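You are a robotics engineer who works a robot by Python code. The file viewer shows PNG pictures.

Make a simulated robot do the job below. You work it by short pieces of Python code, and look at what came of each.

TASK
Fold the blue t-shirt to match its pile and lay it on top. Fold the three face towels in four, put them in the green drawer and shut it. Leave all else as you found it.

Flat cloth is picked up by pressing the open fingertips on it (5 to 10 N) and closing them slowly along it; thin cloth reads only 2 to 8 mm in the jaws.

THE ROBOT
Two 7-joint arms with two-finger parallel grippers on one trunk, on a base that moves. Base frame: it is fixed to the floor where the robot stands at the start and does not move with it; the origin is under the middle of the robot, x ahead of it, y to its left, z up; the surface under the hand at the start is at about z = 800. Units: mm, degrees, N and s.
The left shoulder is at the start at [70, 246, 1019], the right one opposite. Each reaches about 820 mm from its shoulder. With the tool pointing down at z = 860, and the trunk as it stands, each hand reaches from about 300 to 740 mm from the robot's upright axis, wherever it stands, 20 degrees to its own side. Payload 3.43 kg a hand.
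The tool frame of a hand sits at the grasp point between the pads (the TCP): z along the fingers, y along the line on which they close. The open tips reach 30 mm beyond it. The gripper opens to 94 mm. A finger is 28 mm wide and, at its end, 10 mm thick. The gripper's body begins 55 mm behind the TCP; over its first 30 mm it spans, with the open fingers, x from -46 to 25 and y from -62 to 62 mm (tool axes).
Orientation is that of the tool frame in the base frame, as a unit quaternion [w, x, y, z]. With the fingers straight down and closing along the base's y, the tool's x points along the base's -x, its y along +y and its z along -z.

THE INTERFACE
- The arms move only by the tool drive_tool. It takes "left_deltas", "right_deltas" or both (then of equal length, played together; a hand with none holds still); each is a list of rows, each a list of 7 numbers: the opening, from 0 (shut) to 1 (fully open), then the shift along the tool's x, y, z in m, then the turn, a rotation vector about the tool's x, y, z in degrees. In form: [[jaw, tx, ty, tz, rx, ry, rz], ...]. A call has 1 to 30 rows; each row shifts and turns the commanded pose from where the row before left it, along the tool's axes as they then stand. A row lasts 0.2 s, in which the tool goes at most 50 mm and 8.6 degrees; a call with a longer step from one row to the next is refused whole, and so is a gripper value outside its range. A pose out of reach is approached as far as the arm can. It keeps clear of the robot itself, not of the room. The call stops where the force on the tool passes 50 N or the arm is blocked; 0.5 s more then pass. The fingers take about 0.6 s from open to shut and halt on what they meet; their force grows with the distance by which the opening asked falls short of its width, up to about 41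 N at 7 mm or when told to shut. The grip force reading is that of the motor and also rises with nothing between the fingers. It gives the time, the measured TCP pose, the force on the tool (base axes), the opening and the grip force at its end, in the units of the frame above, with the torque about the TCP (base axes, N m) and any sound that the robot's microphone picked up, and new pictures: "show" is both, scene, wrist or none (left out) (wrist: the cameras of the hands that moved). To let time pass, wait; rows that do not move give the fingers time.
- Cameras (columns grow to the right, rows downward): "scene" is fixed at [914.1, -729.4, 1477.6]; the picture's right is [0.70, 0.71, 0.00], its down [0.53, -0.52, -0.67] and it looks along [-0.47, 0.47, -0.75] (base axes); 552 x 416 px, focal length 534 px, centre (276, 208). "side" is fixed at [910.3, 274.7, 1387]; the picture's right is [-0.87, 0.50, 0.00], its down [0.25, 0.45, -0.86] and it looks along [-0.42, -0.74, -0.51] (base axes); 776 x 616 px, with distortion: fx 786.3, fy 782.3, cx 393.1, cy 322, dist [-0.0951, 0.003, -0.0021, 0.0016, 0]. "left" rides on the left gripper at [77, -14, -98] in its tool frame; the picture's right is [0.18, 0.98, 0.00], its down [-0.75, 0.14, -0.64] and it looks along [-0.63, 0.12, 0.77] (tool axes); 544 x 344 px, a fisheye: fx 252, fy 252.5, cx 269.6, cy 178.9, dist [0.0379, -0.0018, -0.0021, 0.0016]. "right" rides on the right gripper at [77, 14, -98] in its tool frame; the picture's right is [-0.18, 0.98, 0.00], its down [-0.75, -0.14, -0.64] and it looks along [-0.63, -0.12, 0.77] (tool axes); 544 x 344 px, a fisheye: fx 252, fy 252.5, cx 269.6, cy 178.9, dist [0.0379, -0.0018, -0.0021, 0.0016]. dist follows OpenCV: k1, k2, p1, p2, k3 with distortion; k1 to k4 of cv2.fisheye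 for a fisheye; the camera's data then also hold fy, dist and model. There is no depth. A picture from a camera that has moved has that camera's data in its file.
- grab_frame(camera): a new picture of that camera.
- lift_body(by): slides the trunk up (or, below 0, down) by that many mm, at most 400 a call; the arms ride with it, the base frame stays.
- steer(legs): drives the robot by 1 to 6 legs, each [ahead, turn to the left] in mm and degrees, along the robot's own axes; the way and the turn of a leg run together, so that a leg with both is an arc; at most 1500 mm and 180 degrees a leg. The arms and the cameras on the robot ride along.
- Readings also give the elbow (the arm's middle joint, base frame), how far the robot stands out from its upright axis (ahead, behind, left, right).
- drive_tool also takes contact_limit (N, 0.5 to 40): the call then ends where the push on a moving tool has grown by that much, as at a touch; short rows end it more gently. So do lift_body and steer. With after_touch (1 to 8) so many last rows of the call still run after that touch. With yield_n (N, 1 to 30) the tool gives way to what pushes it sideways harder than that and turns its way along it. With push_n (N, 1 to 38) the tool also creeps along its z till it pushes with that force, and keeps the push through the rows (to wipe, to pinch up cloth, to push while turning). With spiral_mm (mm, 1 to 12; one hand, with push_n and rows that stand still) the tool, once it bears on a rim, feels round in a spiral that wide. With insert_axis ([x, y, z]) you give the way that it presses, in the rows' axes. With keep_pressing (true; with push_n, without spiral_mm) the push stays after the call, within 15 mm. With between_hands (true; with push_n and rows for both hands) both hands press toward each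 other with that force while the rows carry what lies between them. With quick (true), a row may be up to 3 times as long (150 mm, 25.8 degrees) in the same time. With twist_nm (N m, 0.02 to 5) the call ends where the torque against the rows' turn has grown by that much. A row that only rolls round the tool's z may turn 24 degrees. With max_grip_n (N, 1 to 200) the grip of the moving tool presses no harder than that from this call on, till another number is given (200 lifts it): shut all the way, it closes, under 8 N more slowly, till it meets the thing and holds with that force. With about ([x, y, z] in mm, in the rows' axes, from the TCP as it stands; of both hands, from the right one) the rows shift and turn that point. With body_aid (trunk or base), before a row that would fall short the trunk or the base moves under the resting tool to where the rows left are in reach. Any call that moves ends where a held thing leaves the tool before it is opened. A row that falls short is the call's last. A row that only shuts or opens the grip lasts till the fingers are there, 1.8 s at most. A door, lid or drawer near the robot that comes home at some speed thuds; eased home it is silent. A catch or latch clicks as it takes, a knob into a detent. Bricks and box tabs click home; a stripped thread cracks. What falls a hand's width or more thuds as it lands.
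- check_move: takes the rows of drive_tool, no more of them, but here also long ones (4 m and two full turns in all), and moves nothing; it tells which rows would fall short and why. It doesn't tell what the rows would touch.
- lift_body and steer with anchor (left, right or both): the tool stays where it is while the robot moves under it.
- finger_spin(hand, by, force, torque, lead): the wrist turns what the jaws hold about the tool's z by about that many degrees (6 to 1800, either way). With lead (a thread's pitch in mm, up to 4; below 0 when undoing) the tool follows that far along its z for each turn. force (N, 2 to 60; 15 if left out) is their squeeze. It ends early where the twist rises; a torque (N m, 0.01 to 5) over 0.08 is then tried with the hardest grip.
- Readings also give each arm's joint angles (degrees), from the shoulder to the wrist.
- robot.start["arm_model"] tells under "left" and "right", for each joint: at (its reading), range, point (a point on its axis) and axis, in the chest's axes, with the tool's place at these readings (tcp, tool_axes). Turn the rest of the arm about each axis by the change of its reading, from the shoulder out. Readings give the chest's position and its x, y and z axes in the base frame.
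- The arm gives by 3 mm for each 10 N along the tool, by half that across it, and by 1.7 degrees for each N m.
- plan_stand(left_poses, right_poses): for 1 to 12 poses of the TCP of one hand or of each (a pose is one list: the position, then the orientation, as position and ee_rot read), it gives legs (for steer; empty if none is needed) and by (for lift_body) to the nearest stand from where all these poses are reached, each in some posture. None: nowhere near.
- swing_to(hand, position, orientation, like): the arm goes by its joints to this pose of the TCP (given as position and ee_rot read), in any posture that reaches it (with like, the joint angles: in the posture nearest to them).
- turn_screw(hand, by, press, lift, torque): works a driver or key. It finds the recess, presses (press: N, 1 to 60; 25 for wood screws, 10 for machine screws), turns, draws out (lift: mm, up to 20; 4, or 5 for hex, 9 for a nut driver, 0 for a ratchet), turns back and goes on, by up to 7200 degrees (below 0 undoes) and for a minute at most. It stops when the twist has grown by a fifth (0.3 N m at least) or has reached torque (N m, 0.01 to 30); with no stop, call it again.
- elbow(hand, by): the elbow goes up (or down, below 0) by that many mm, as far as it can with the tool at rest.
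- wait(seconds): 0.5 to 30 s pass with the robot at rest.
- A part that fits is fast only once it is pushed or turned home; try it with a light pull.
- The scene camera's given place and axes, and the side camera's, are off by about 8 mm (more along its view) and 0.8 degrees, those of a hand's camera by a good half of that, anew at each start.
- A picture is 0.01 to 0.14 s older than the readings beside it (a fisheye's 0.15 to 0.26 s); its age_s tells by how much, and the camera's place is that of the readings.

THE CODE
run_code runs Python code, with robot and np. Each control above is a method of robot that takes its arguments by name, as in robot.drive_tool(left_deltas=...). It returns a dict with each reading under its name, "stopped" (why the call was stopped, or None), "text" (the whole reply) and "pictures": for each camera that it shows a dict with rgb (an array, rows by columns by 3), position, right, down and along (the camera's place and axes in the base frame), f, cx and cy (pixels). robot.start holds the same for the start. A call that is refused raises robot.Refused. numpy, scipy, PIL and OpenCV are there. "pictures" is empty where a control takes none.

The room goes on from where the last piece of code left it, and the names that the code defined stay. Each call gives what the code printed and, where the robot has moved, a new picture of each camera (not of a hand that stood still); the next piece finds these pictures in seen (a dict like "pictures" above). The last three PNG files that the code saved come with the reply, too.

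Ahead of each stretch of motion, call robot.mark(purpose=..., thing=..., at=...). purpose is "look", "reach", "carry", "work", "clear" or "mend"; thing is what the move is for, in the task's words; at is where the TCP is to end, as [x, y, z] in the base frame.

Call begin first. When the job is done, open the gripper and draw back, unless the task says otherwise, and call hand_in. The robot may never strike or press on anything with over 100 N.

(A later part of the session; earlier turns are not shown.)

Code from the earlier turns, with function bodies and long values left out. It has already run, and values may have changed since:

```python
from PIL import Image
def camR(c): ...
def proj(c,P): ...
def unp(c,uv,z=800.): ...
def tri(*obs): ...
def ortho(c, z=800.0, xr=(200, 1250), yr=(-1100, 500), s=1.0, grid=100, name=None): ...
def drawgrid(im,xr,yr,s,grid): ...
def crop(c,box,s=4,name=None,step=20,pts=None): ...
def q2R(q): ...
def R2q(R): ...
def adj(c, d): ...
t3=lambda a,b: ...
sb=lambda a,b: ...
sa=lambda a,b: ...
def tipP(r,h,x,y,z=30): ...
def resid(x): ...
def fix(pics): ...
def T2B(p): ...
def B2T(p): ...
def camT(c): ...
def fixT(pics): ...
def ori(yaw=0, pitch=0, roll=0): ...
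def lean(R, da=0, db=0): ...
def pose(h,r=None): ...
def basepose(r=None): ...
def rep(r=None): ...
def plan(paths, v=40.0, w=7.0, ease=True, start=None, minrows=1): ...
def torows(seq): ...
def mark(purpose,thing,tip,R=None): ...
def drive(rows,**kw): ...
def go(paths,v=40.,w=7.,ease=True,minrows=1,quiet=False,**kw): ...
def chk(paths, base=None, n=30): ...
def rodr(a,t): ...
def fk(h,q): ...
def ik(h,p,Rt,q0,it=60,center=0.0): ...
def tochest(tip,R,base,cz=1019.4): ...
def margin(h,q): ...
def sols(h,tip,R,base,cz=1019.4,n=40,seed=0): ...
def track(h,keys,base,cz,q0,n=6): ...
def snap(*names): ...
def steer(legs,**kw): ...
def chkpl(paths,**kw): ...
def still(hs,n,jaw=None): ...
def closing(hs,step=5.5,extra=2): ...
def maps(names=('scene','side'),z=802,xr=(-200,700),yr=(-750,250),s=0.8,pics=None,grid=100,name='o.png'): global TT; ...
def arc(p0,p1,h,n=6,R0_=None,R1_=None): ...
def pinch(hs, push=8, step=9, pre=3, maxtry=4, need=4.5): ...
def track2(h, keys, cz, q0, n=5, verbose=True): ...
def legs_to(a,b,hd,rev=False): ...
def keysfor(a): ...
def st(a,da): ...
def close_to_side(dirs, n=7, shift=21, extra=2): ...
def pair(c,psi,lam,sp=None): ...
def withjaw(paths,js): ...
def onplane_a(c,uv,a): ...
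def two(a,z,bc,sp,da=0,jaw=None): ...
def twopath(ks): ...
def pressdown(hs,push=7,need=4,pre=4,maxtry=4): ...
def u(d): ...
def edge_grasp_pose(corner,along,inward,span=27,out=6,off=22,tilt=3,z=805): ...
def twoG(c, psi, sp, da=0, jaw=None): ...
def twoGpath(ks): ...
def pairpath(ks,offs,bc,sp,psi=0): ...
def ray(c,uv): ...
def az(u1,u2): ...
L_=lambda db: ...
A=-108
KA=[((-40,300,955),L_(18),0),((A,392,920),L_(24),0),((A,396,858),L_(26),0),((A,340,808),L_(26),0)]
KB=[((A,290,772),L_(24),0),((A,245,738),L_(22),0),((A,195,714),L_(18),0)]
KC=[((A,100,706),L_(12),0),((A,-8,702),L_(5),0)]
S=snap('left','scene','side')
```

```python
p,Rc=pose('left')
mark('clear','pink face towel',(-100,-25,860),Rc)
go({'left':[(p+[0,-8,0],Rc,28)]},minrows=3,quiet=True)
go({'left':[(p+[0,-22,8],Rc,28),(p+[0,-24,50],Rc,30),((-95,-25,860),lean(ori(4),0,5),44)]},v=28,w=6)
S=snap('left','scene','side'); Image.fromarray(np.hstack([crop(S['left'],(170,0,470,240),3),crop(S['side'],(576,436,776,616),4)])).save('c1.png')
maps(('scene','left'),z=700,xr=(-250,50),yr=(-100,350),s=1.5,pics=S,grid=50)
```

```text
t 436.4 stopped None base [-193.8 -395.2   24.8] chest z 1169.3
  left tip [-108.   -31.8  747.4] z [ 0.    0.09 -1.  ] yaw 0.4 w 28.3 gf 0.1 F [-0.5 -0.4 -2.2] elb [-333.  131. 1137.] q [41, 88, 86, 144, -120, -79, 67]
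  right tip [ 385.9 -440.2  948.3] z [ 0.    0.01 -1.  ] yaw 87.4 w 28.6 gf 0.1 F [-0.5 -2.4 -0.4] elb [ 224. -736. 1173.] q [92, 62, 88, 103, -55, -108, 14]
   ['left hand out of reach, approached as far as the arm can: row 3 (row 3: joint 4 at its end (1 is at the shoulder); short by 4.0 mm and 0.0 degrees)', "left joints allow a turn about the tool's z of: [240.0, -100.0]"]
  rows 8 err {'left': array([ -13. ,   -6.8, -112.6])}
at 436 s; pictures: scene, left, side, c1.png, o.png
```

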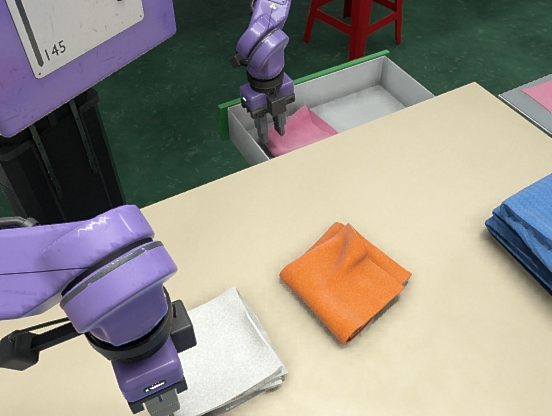

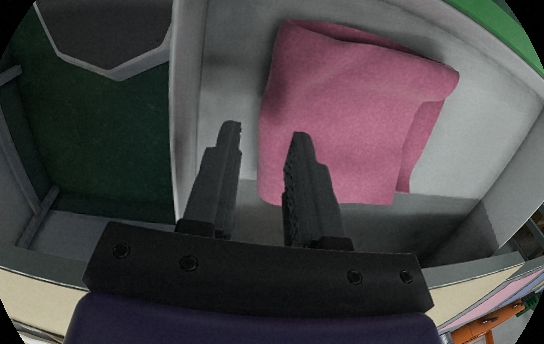

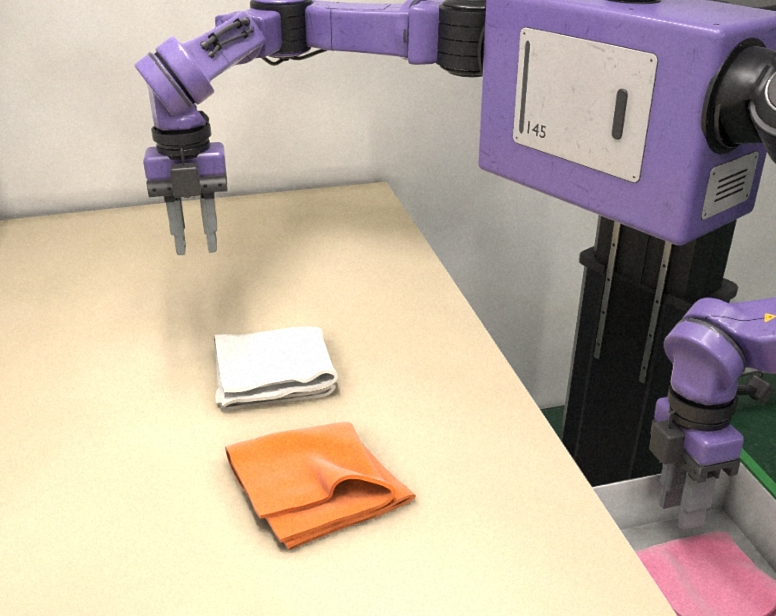

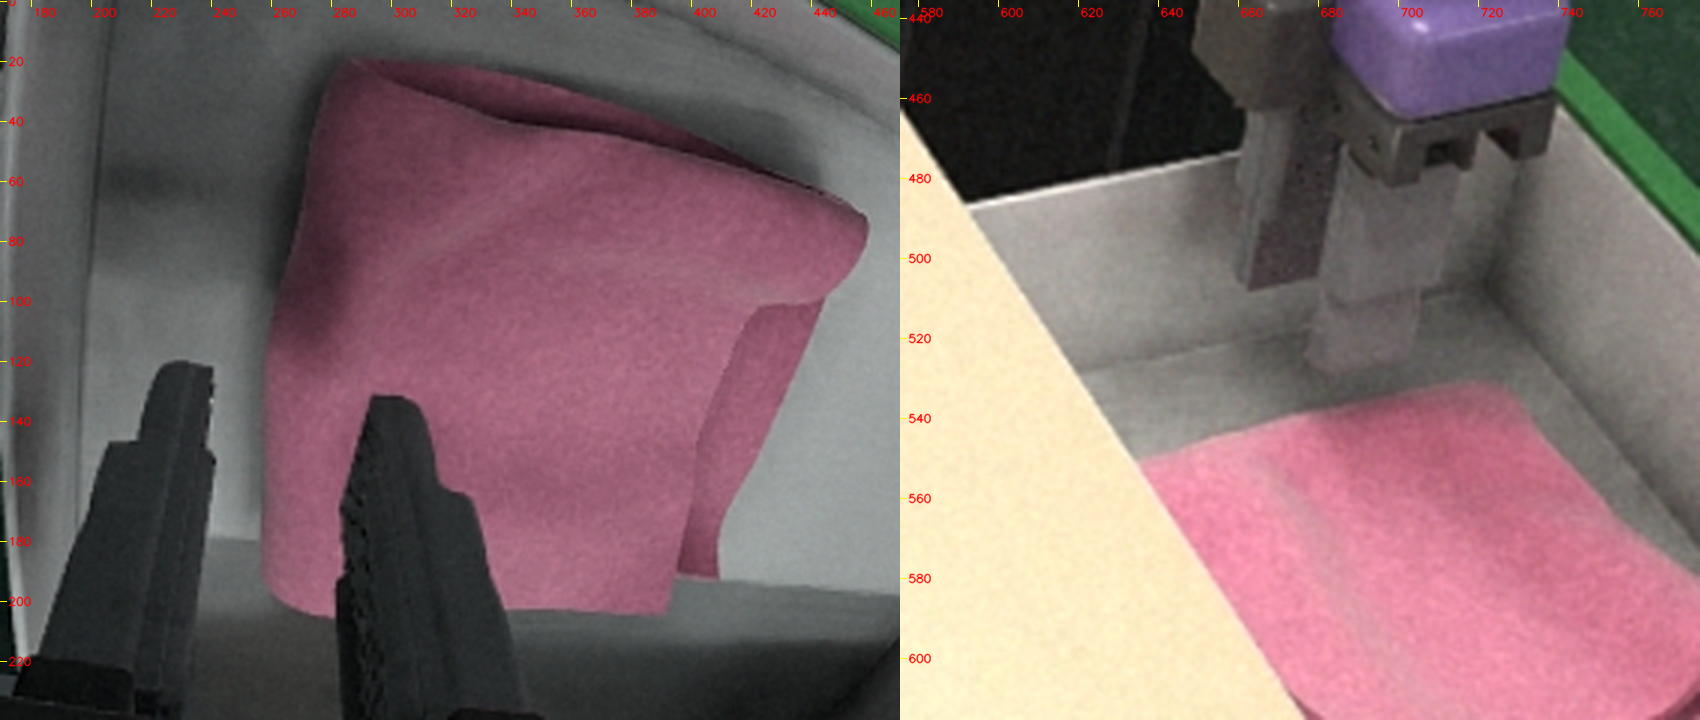

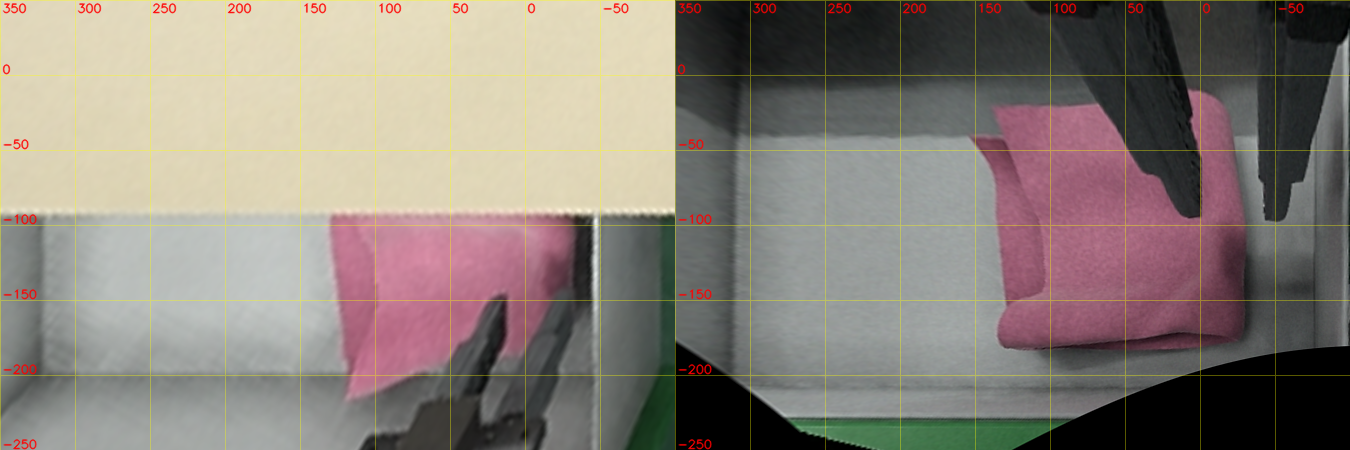

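```python
P={'left':[((-72,-12,800),lean(ori(5),-5,0),36),((-15,-10,870),lean(ori(12),-4,0),44),((185,-35,890),ori(27,0,8),52)]}
pl=plan(P,v=45,w=8); t=robot.check_move(left_deltas=torows(pl['left']))['text']; print(t)
if 'every row' in t:
    mark('reach','orange face towel',(305,-190,810)); go(P,v=38,w=7); steer([[0,-21]])
    S=snap(); maps(('scene','side','left'),z=815,xr=(170,420),yr=(-460,-20),s=1.25,pics=S,grid=50)
```

```text
every row is in reach
t 439.1 stopped None base [-193.8 -395.2   24.8] chest z 1169.4
  left tip [184.6 -36.2 891.1] z [-0.07  0.12 -0.99] yaw 27.1 w 50.4 gf 0.0 F [-0.6 -0.3 -2.2] elb [ -91.  105. 1106.] q [74, 40, 100, 101, -64, -122, 104]
  right tip [ 386.  -440.3  948.3] z [ 0.    0.01 -1.  ] yaw 87.4 w 28.6 gf 0.1 F [-0.8 -2.2 -0.2] elb [ 224. -736. 1173.] q [92, 62, 88, 103, -55, -108, 14]
   ["left joints allow a turn about the tool's z of: [290.0, -70.0]"]
  rows 11 err {'left': array([-0.4, -1.2,  1.1])}
t 441.0 stopped None base [-192.3 -392.1    3.8] chest z 1169.4
  left tip [ 287.4 -196.3  891.1] z [-0.01  0.14 -0.99] yaw 5.7 w 50.4 gf 0.0 F [-1.3 -0.5 -2.1] elb [  80.   36. 1107.] q [74, 40, 100, 102, -64, -122, 104]
  right tip [ 330.6 -645.9  947.8] z [ 0.  0. -1.] yaw 66.3 w 28.6 gf 0.0 F [-1.4 -1.9  0. ] elb [  73. -863. 1173.] q [92, 62, 88, 103, -55, -108, 13]
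at 441 s; pictures: scene, right, left, side, o.png
```

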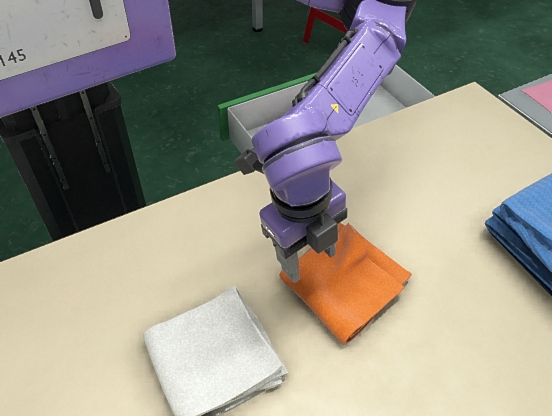

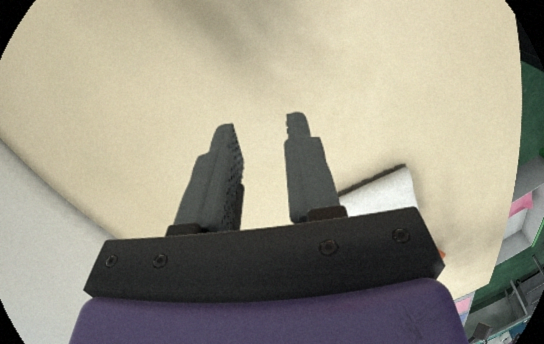

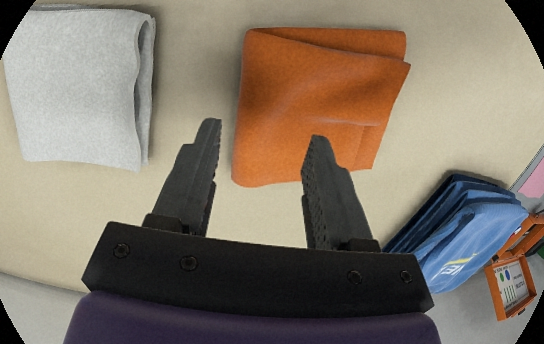

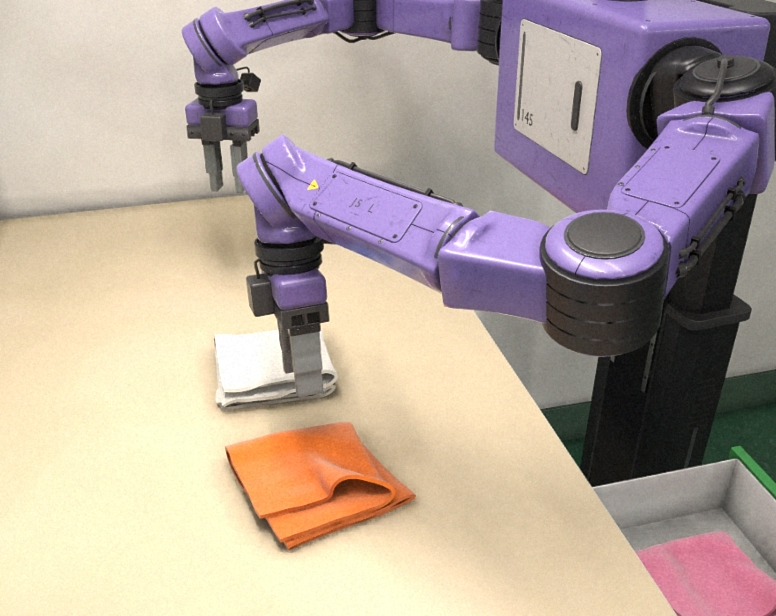

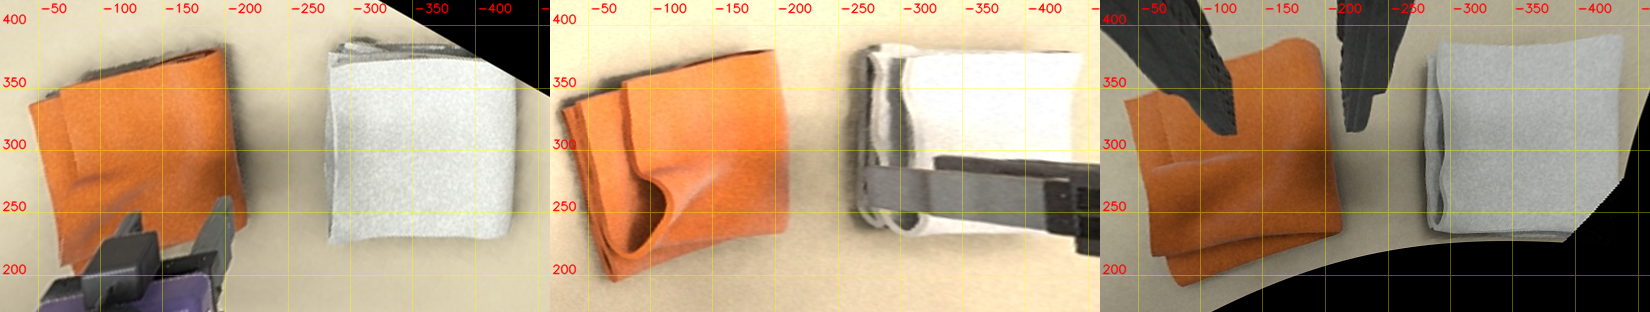

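```python
Ro=ori(6,0,9); tipo=np.array([305,-192,811.])
L_=lambda db,y=-3:lean(ori(y),0,db)
KL=[((300,-165,860),Ro,0),((275,-135,935),L_(12,4),0),((180,0,968),L_(12,2),0)]
KA=[((-30,280,960),L_(18),0),((A,392,920),L_(24),0),((A,396,858),L_(26),0),((A,340,808),L_(26),0)]
KB=[((A,290,772),L_(24),0),((A,245,738),L_(22),0),((A,212,714),L_(17),0),((A,190,702),L_(10),0)]
pl=plan({'left':[(tipo,Ro,52)]+KL+KA+KB},v=49,w=8.4); print(len(pl['left'])); t=robot.check_move(left_deltas=torows(pl['left']))['text']; print(t)
if 'every row' in t:
    mark('reach','orange face towel',tipo,Ro); go({'left':[(tipo+[-3,-3,35],Ro,52),(tipo,Ro,52)]},v=30); pressdown(['left'],push=7)
    S=snap('left','scene'); Image.fromarray(np.hstack([crop(S['left'],(170,10,430,240),3),crop(S['scene'],(250,200,423,353),4.51)[:690]])).save('c1.png')
```

```text
28
every row is in reach
t 442.4 stopped None base [-192.3 -392.1    3.8] chest z 1169.2
  left tip [ 304.6 -192.3  811.4] z [-0.02  0.15 -0.99] yaw 5.8 w 50.4 gf 0.2 F [-1.2 -0.3 -0.8] elb [  80.   18. 1068.] q [65, 36, 99, 92, -78, -113, 95]
  right tip [ 330.4 -645.3  948.3] z [ 0.  0. -1.] yaw 66.4 w 28.6 gf 0.1 F [-1.4 -2.2 -0.3] elb [  73. -863. 1173.] q [92, 62, 88, 103, -55, -108, 13]
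   ["left joints allow a turn about the tool's z of: [270.0, -80.0]"]
  rows 5 err {'left': array([-0.4, -0.3,  0.4])}
  press {'left': 6.2} {'left': array([ 304.5, -191.7,  807. ])}
at 444 s; pictures: scene, left, side, c1.png
```

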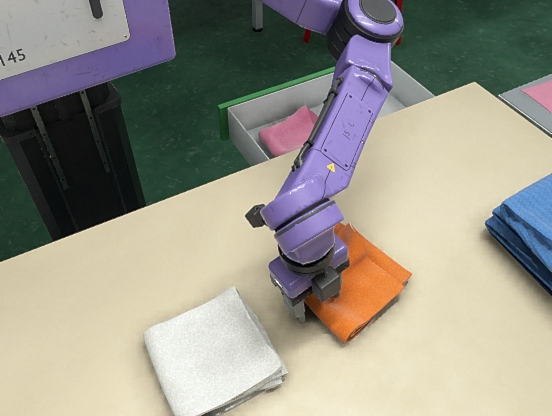

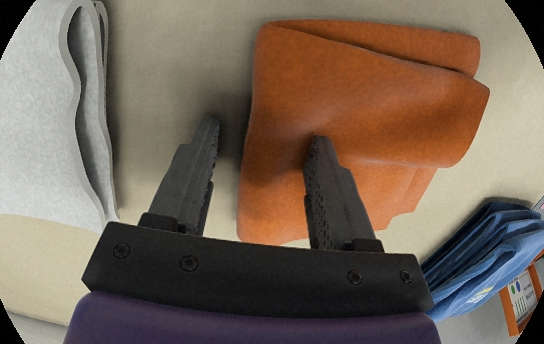

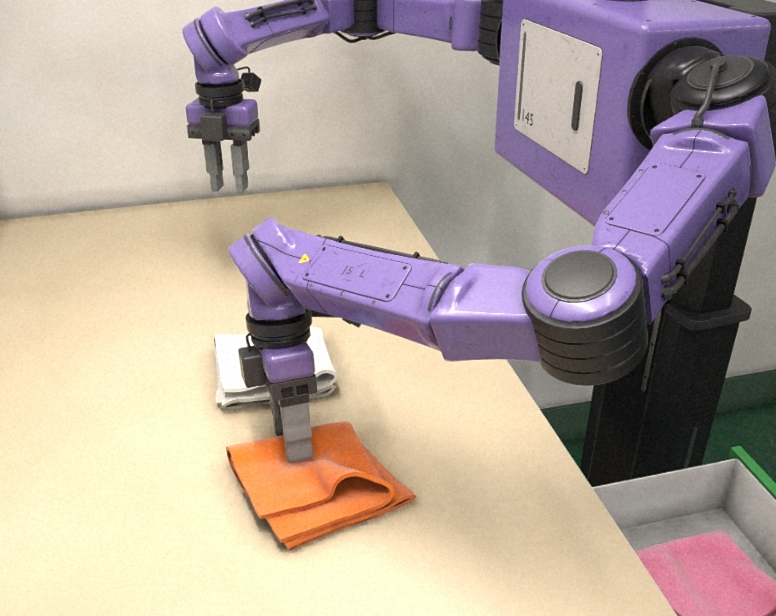

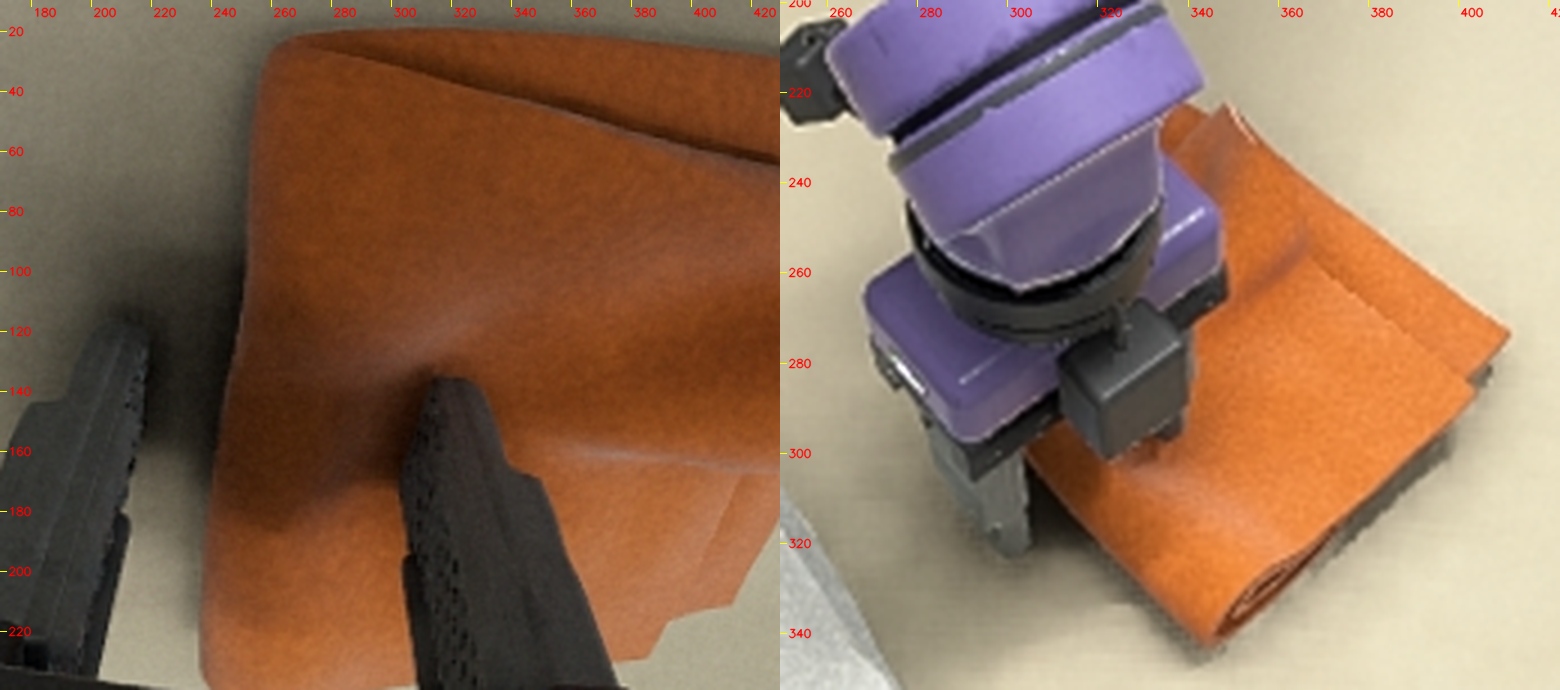

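```python
mark('work','orange face towel',pose('left')[0]+u(96)*19,Ro)
r=drive(close_to_side({'left':u(96)},n=6,shift=19,extra=1),push_n=7); rep()
if r['left_grip_width']>8:
    mark('carry','orange face towel',KB[-1][0],KB[-1][1]); go({'left':KL},v=28,w=6)
S=snap('left','scene'); Image.fromarray(np.hstack([crop(S['left'],(150,0,410,230),3),crop(S['scene'],(300,70,473,223),4.51)[:690]])).save('c1.png')
```

```text
t 445.2 stopped None base [-192.3 -392.1    3.8] chest z 1169.2
  left tip [ 302.4 -173.9  811.6] z [-0.01  0.15 -0.99] yaw 5.9 w 8.4 gf 33.5 F [-1.5 -2.5  6.4] elb [  72.   31. 1072.] q [65, 39, 99, 93, -78, -112, 92]
  right tip [ 329.6 -645.9  948.4] z [ 0.01  0.01 -1.  ] yaw 66.3 w 28.6 gf 0.0 F [-1.4 -1.8 -0.2] elb [  73. -863. 1173.] q [92, 62, 88, 103, -55, -108, 13]
   ['left_mean force: [-2.19, -1.87, 7.35]', 'right_mean force: [-1.83, -1.45, -0.24]', "left joints allow a turn about the tool's z of: [260.0, -80.0]"]
t 448.5 stopped None base [-192.3 -392.1    3.8] chest z 1172.3
  left tip [180.7   0.3 965.4] z [-0.01  0.21 -0.98] yaw 2.4 w 8.2 gf 31.7 F [-0.3 -0.2 -3. ] elb [ -94.  145. 1165.] q [78, 83, 104, 126, -55, -125, 85]
  right tip [ 330.6 -645.1  948.1] z [ 0.  0. -1.] yaw 66.3 w 28.6 gf 0.0 F [-1.4 -2.  -0.6] elb [  73. -863. 1175.] q [91, 62, 88, 103, -55, -107, 13]
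   ["left joints allow a turn about the tool's z of: [260.0, -80.0]"]
  rows 13 err {'left': array([ 0.7,  0.3, -2.6])}
at 448 s; pictures: scene, left, side, c1.png
```

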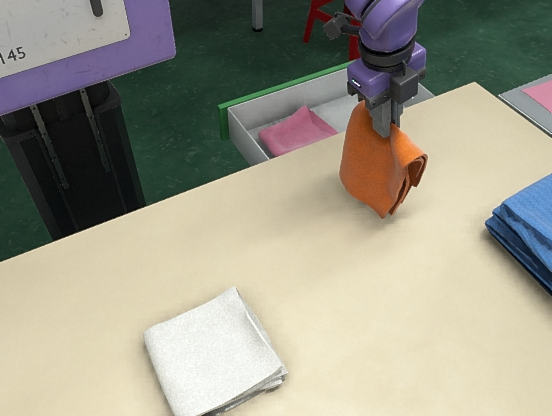

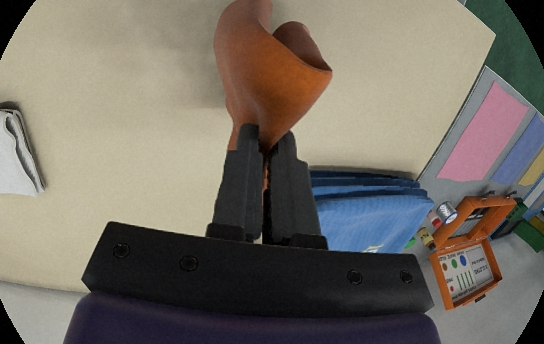

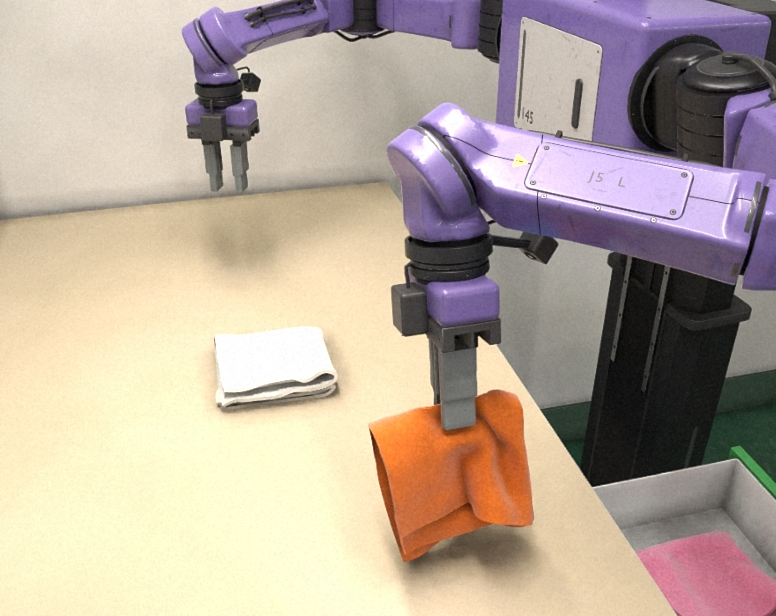

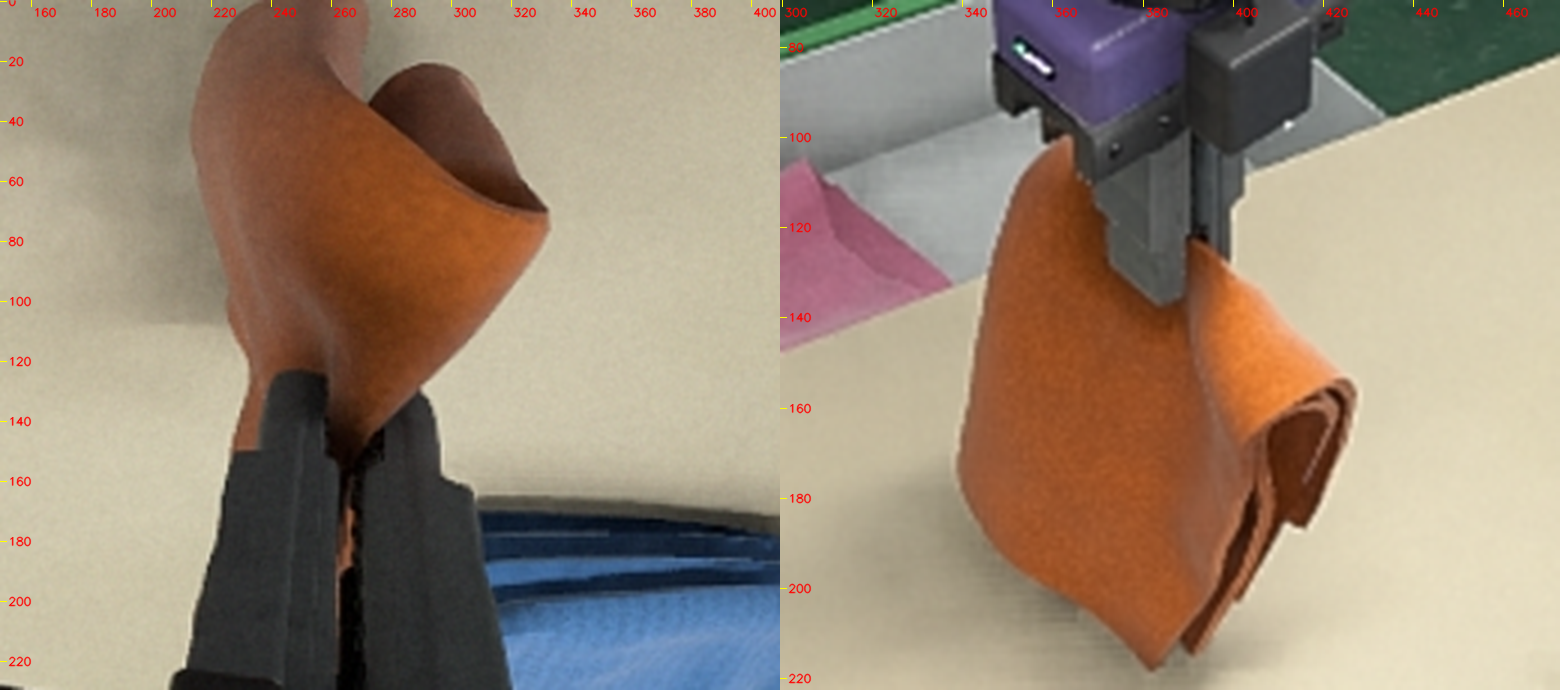

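```python
go({'left':KA+KB[:1]},v=34,w=6,quiet=True); go({'left':KB[1:]},v=22,w=5)
S=snap('left','scene'); Image.fromarray(np.hstack([crop(S['left'],(120,0,480,240),3),crop(S['scene'],(250,20,430,180),4.5)])).save('c1.png')
```

```text
t 457.0 stopped None base [-192.3 -392.1    3.8] chest z 1168.9
  left tip [-107.6  190.1  703.7] z [ 0.    0.18 -0.98] yaw -2.9 w 7.7 gf 29.2 F [-0.5  1.4  1.5] elb [-327.   81. 1164.] q [85, 130, 45, 115, -113, -51, 10]
  right tip [ 330.3 -645.5  948. ] z [ 0.  0. -1.] yaw 66.3 w 28.6 gf 0.0 F [-1.2 -2.  -0.4] elb [  73. -863. 1173.] q [92, 62, 88, 103, -55, -108, 13]
   ["left joints allow a turn about the tool's z of: [250.0, -170.0]"]
  rows 8 err {'left': array([0.4, 0.1, 1.7])}
at 457 s; pictures: scene, left, side, c1.png
```

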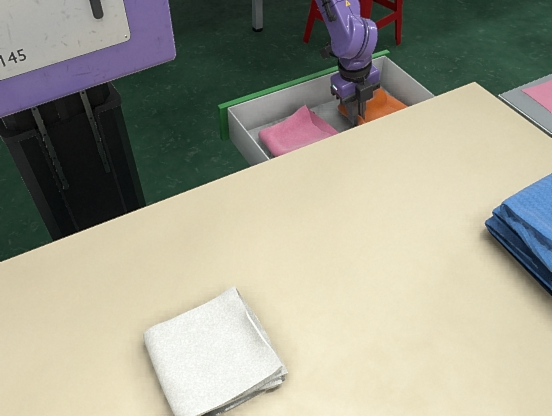

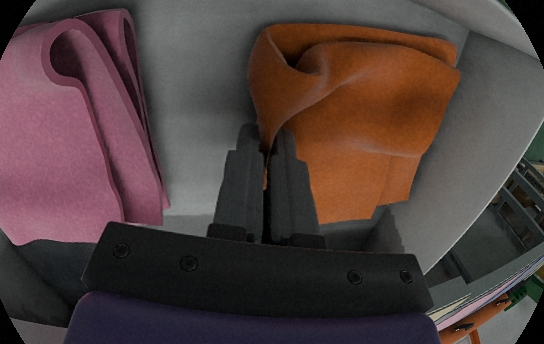

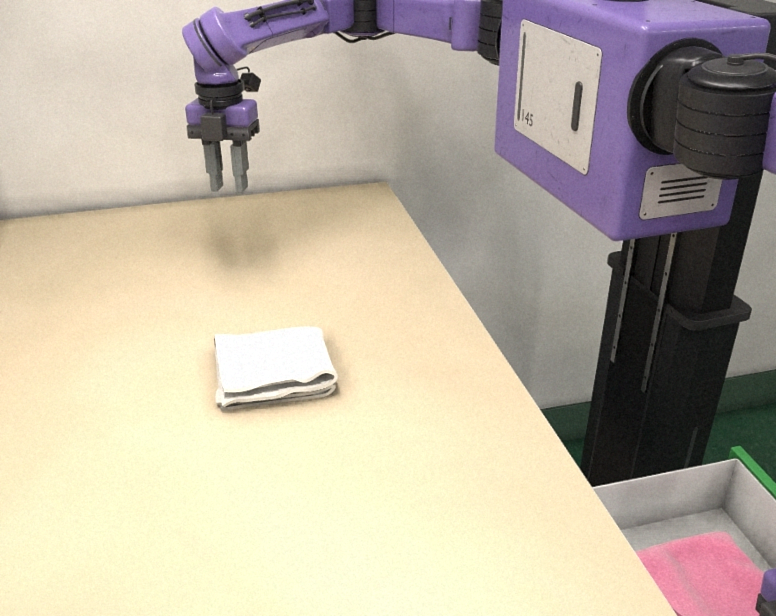

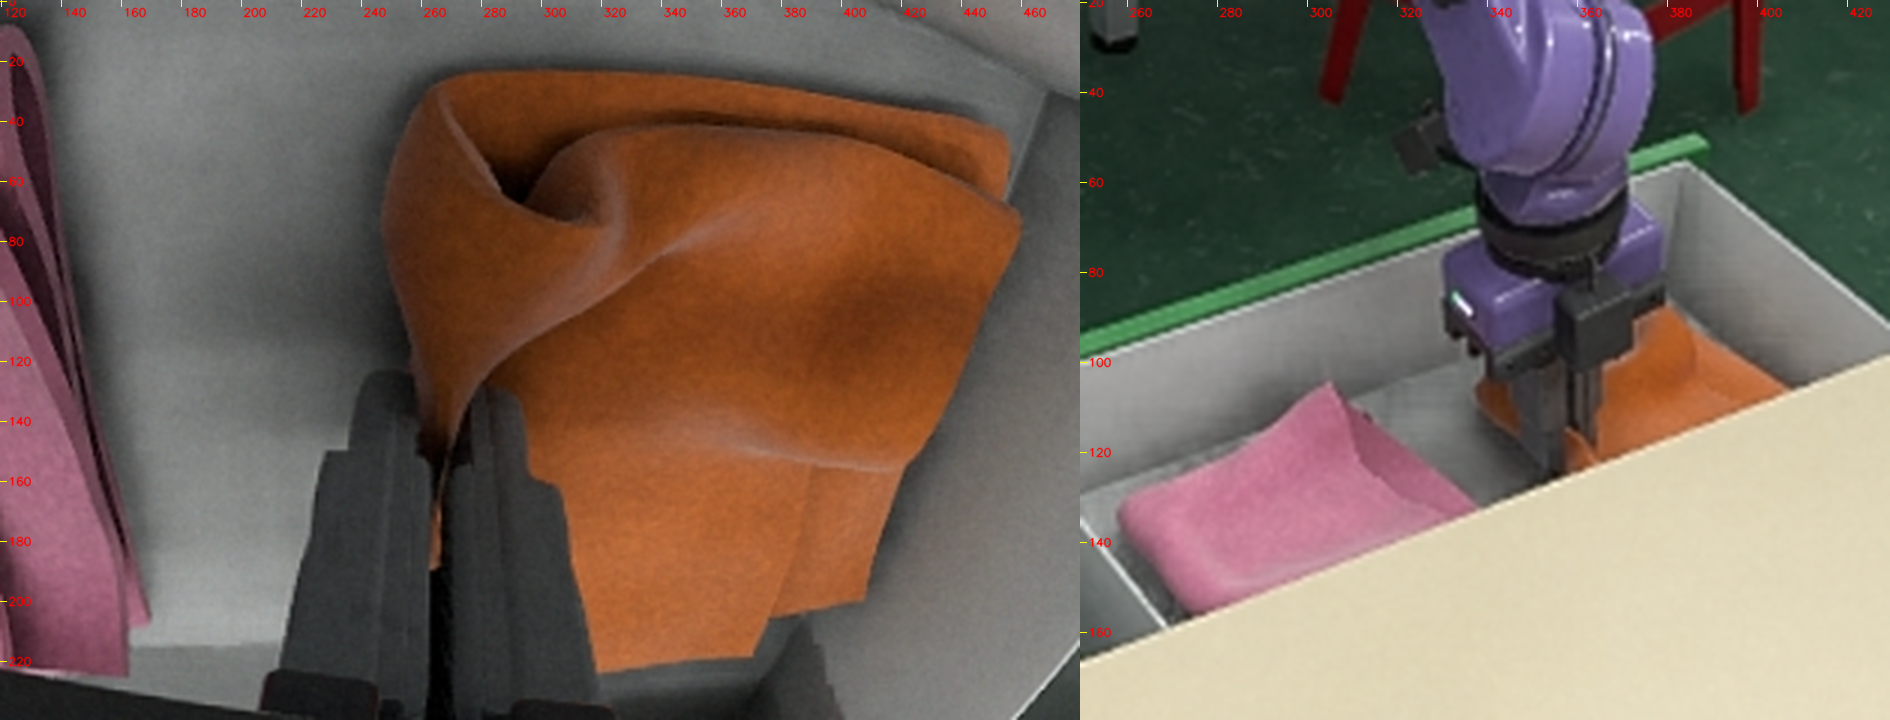

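```python
p,Rc=pose('left')
Rw=ori(0,0,9); tipw=np.array([305,-414,811.])
K1=[(p+[0,-24,8],Rc,28),(p+[2,-28,55],Rc,30),((-85,140,850),lean(ori(0),0,6),40)]
K2=[((30,40,895),lean(ori(0),0,6),48),((200,-220,905),Rw,52),((298,-405,875),Rw,52),(tipw,Rw,52)]
pl=plan({'left':K1+K2},v=49,w=8.4); t=robot.check_move(left_deltas=torows(pl['left']))['text']; print(t)
mark('clear','orange face towel',K1[-1][0],K1[-1][1])
go({'left':[(p+[0,-9,0],Rc,28)]},minrows=3,quiet=True)
go({'left':K1},v=28,w=6)
S=snap('left','scene'); Image.fromarray(np.hstack([crop(S['left'],(120,0,480,240),3),crop(S['scene'],(250,20,430,180),4.5)])).save('c1.png')
maps(('scene','left'),z=700,xr=(-250,50),yr=(-100,350),s=1.5,pics=S,grid=50)
```

```text
left hand would fall short: row 7, 8, 9, 10, 11, 12, 13, 14, 15, 16, 17, 18, 19 (row 7: joint 4 at its end (1 is at the shoulder); short by 47.0 mm and 0.0 degrees; another posture of the arm reaches the last pose; with body_aid the robot looks for a place from which the rows are in reach)
t 460.0 stopped None base [-192.3 -392.1    3.8] chest z 1168.2
  left tip [-85.4 139.8 849.9] z [-0.    0.1  -0.99] yaw 0.0 w 38.6 gf 0.1 F [-0.6 -0.1 -2.6] elb [-354.   36. 1253.] q [65, 144, 78, 138, -86, -66, 11]
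  right tip [ 330.5 -645.1  948.1] z [ 0.  0. -1.] yaw 66.3 w 28.6 gf 0.0 F [-1.4 -1.8 -0.4] elb [  73. -863. 1172.] q [92, 62, 88, 103, -55, -108, 14]
   ["left joints allow a turn about the tool's z of: [180.0, -160.0]"]
  rows 8 err {'left': array([-0.4, -0.2, -0.1])}
at 460 s; pictures: scene, left, side, c1.png, o.png
```

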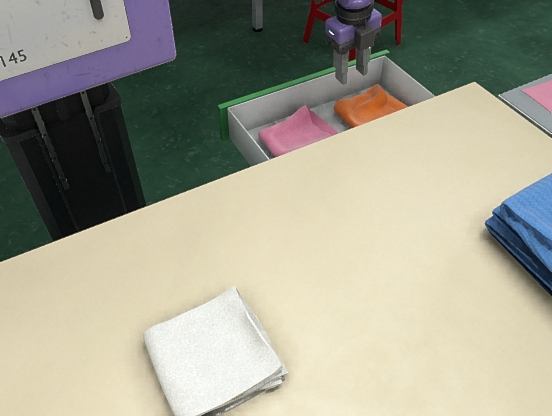

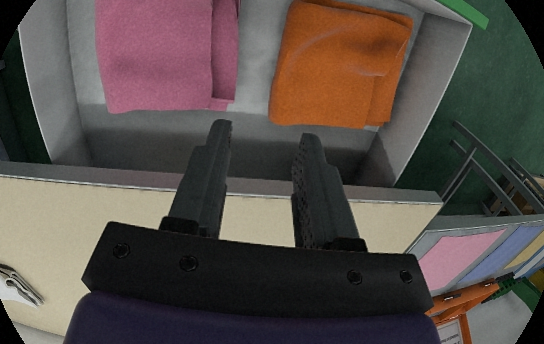

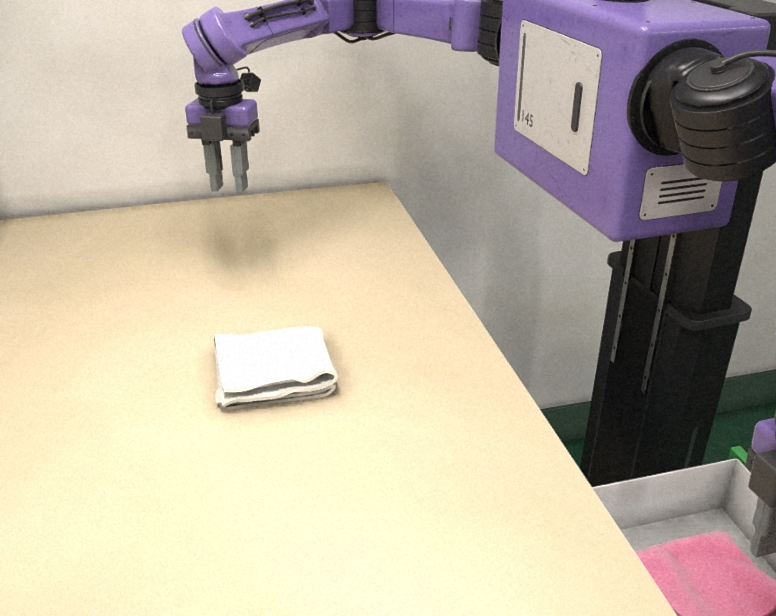

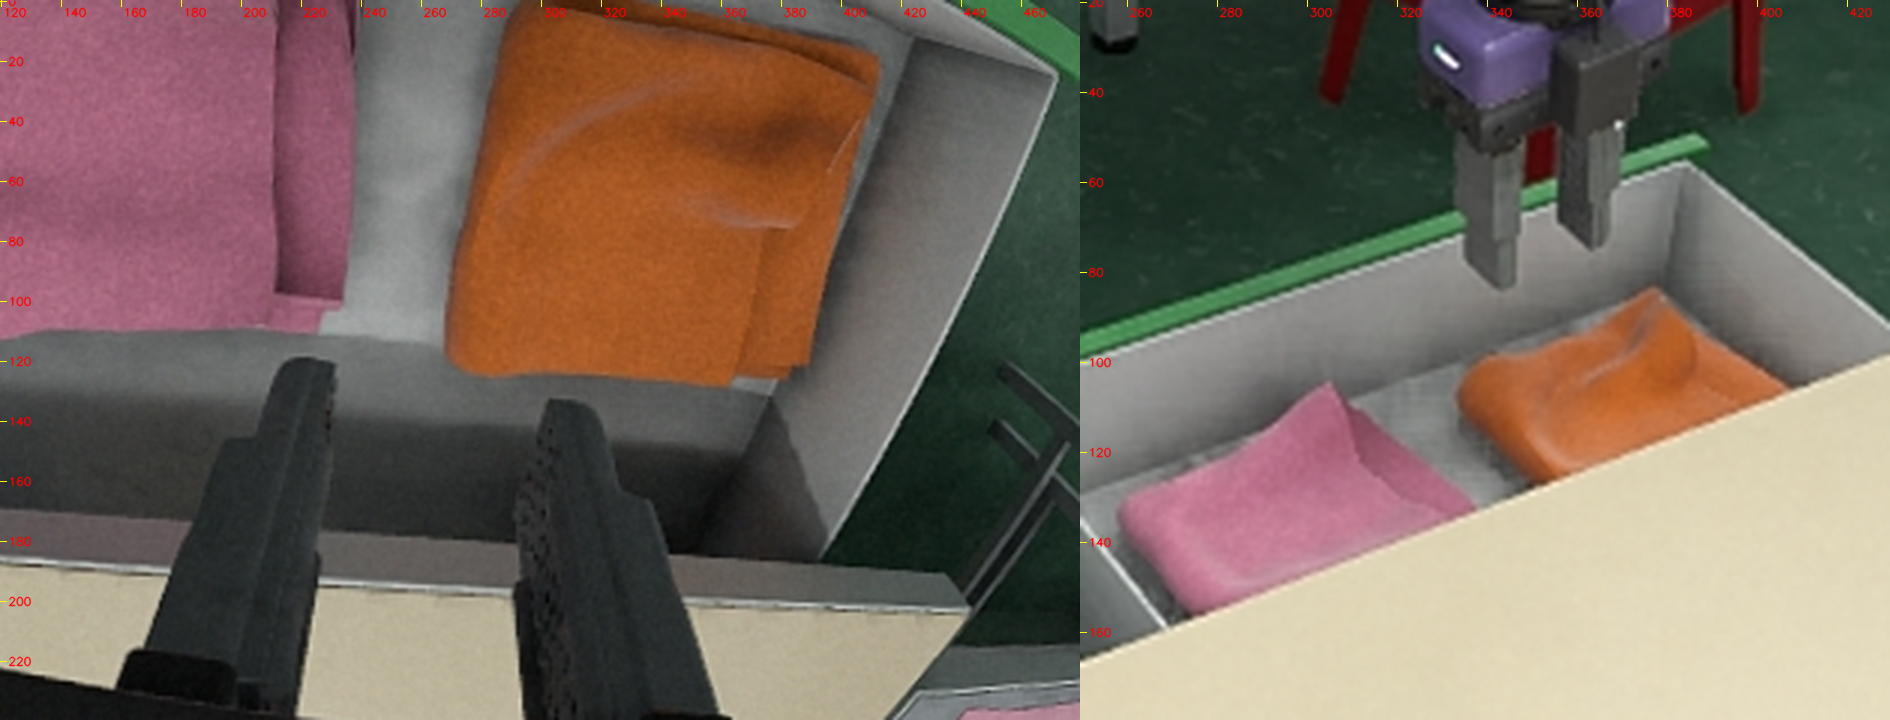

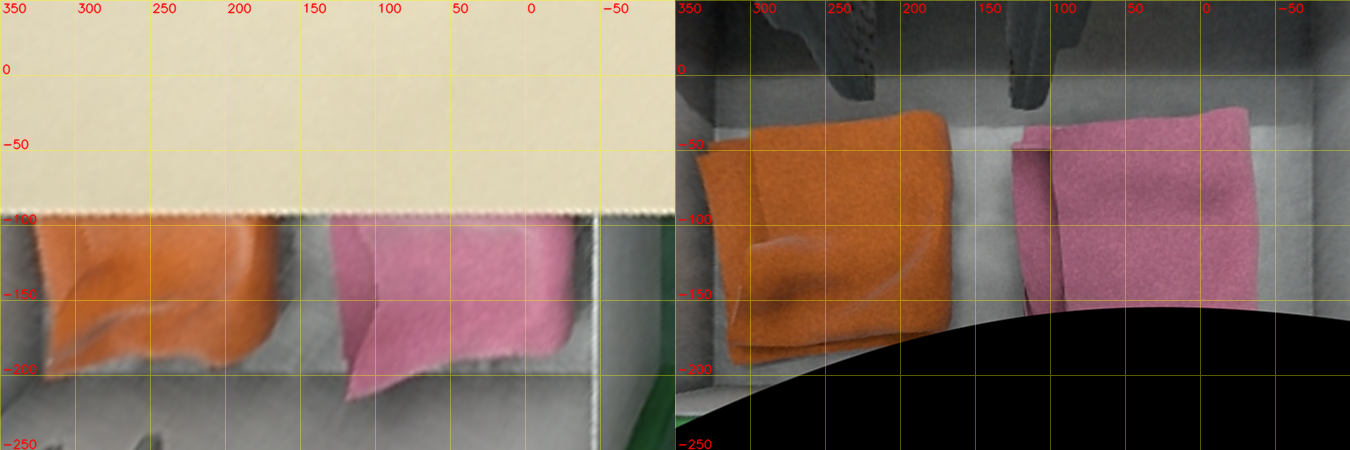

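```python
K2=[((50,135,895),lean(ori(0),0,4),46),((205,-30,912),lean(ori(0),0,6),52),((288,-300,900),Rw,52),((301,-414,862),Rw,52),(tipw,Rw,52)]
pl=plan({'left':K2},v=45,w=8.4); t=robot.check_move(left_deltas=torows(pl['left']))['text']; print(t)
if 'every row' in t:
    mark('reach','white face towel',tipw,Rw); go({'left':K2},v=38,w=7); pressdown(['left'],push=7)
    S=snap('left','side'); Image.fromarray(np.hstack([crop(S['left'],(170,10,430,240),3),crop(S['side'],(190,270,363,423),4.51)[:690]])).save('c1.png')
```

```text
every row is in reach
t 465.4 stopped None base [-192.3 -392.1    3.8] chest z 1169.3
  left tip [ 304.  -415.1  813.9] z [-0.    0.15 -0.99] yaw 0.0 w 50.6 gf 0.1 F [-1.  -0.5 -1.2] elb [ 130. -163. 1064.] q [68, -2, 95, 66, -78, -115, 102]
  right tip [ 330.4 -645.4  948. ] z [ 0.  0. -1.] yaw 66.3 w 28.6 gf 0.0 F [-1.  -1.6 -0.4] elb [  73. -863. 1173.] q [92, 62, 88, 103, -55, -108, 13]
   ["left joints allow a turn about the tool's z of: [270.0, -70.0]"]
  rows 24 err {'left': array([-1. , -1.1,  2.9])}
  press {'left': 7.6} {'left': array([ 304.3, -413.7,  806.5])}
at 467 s; pictures: scene, left, side, c1.png
```

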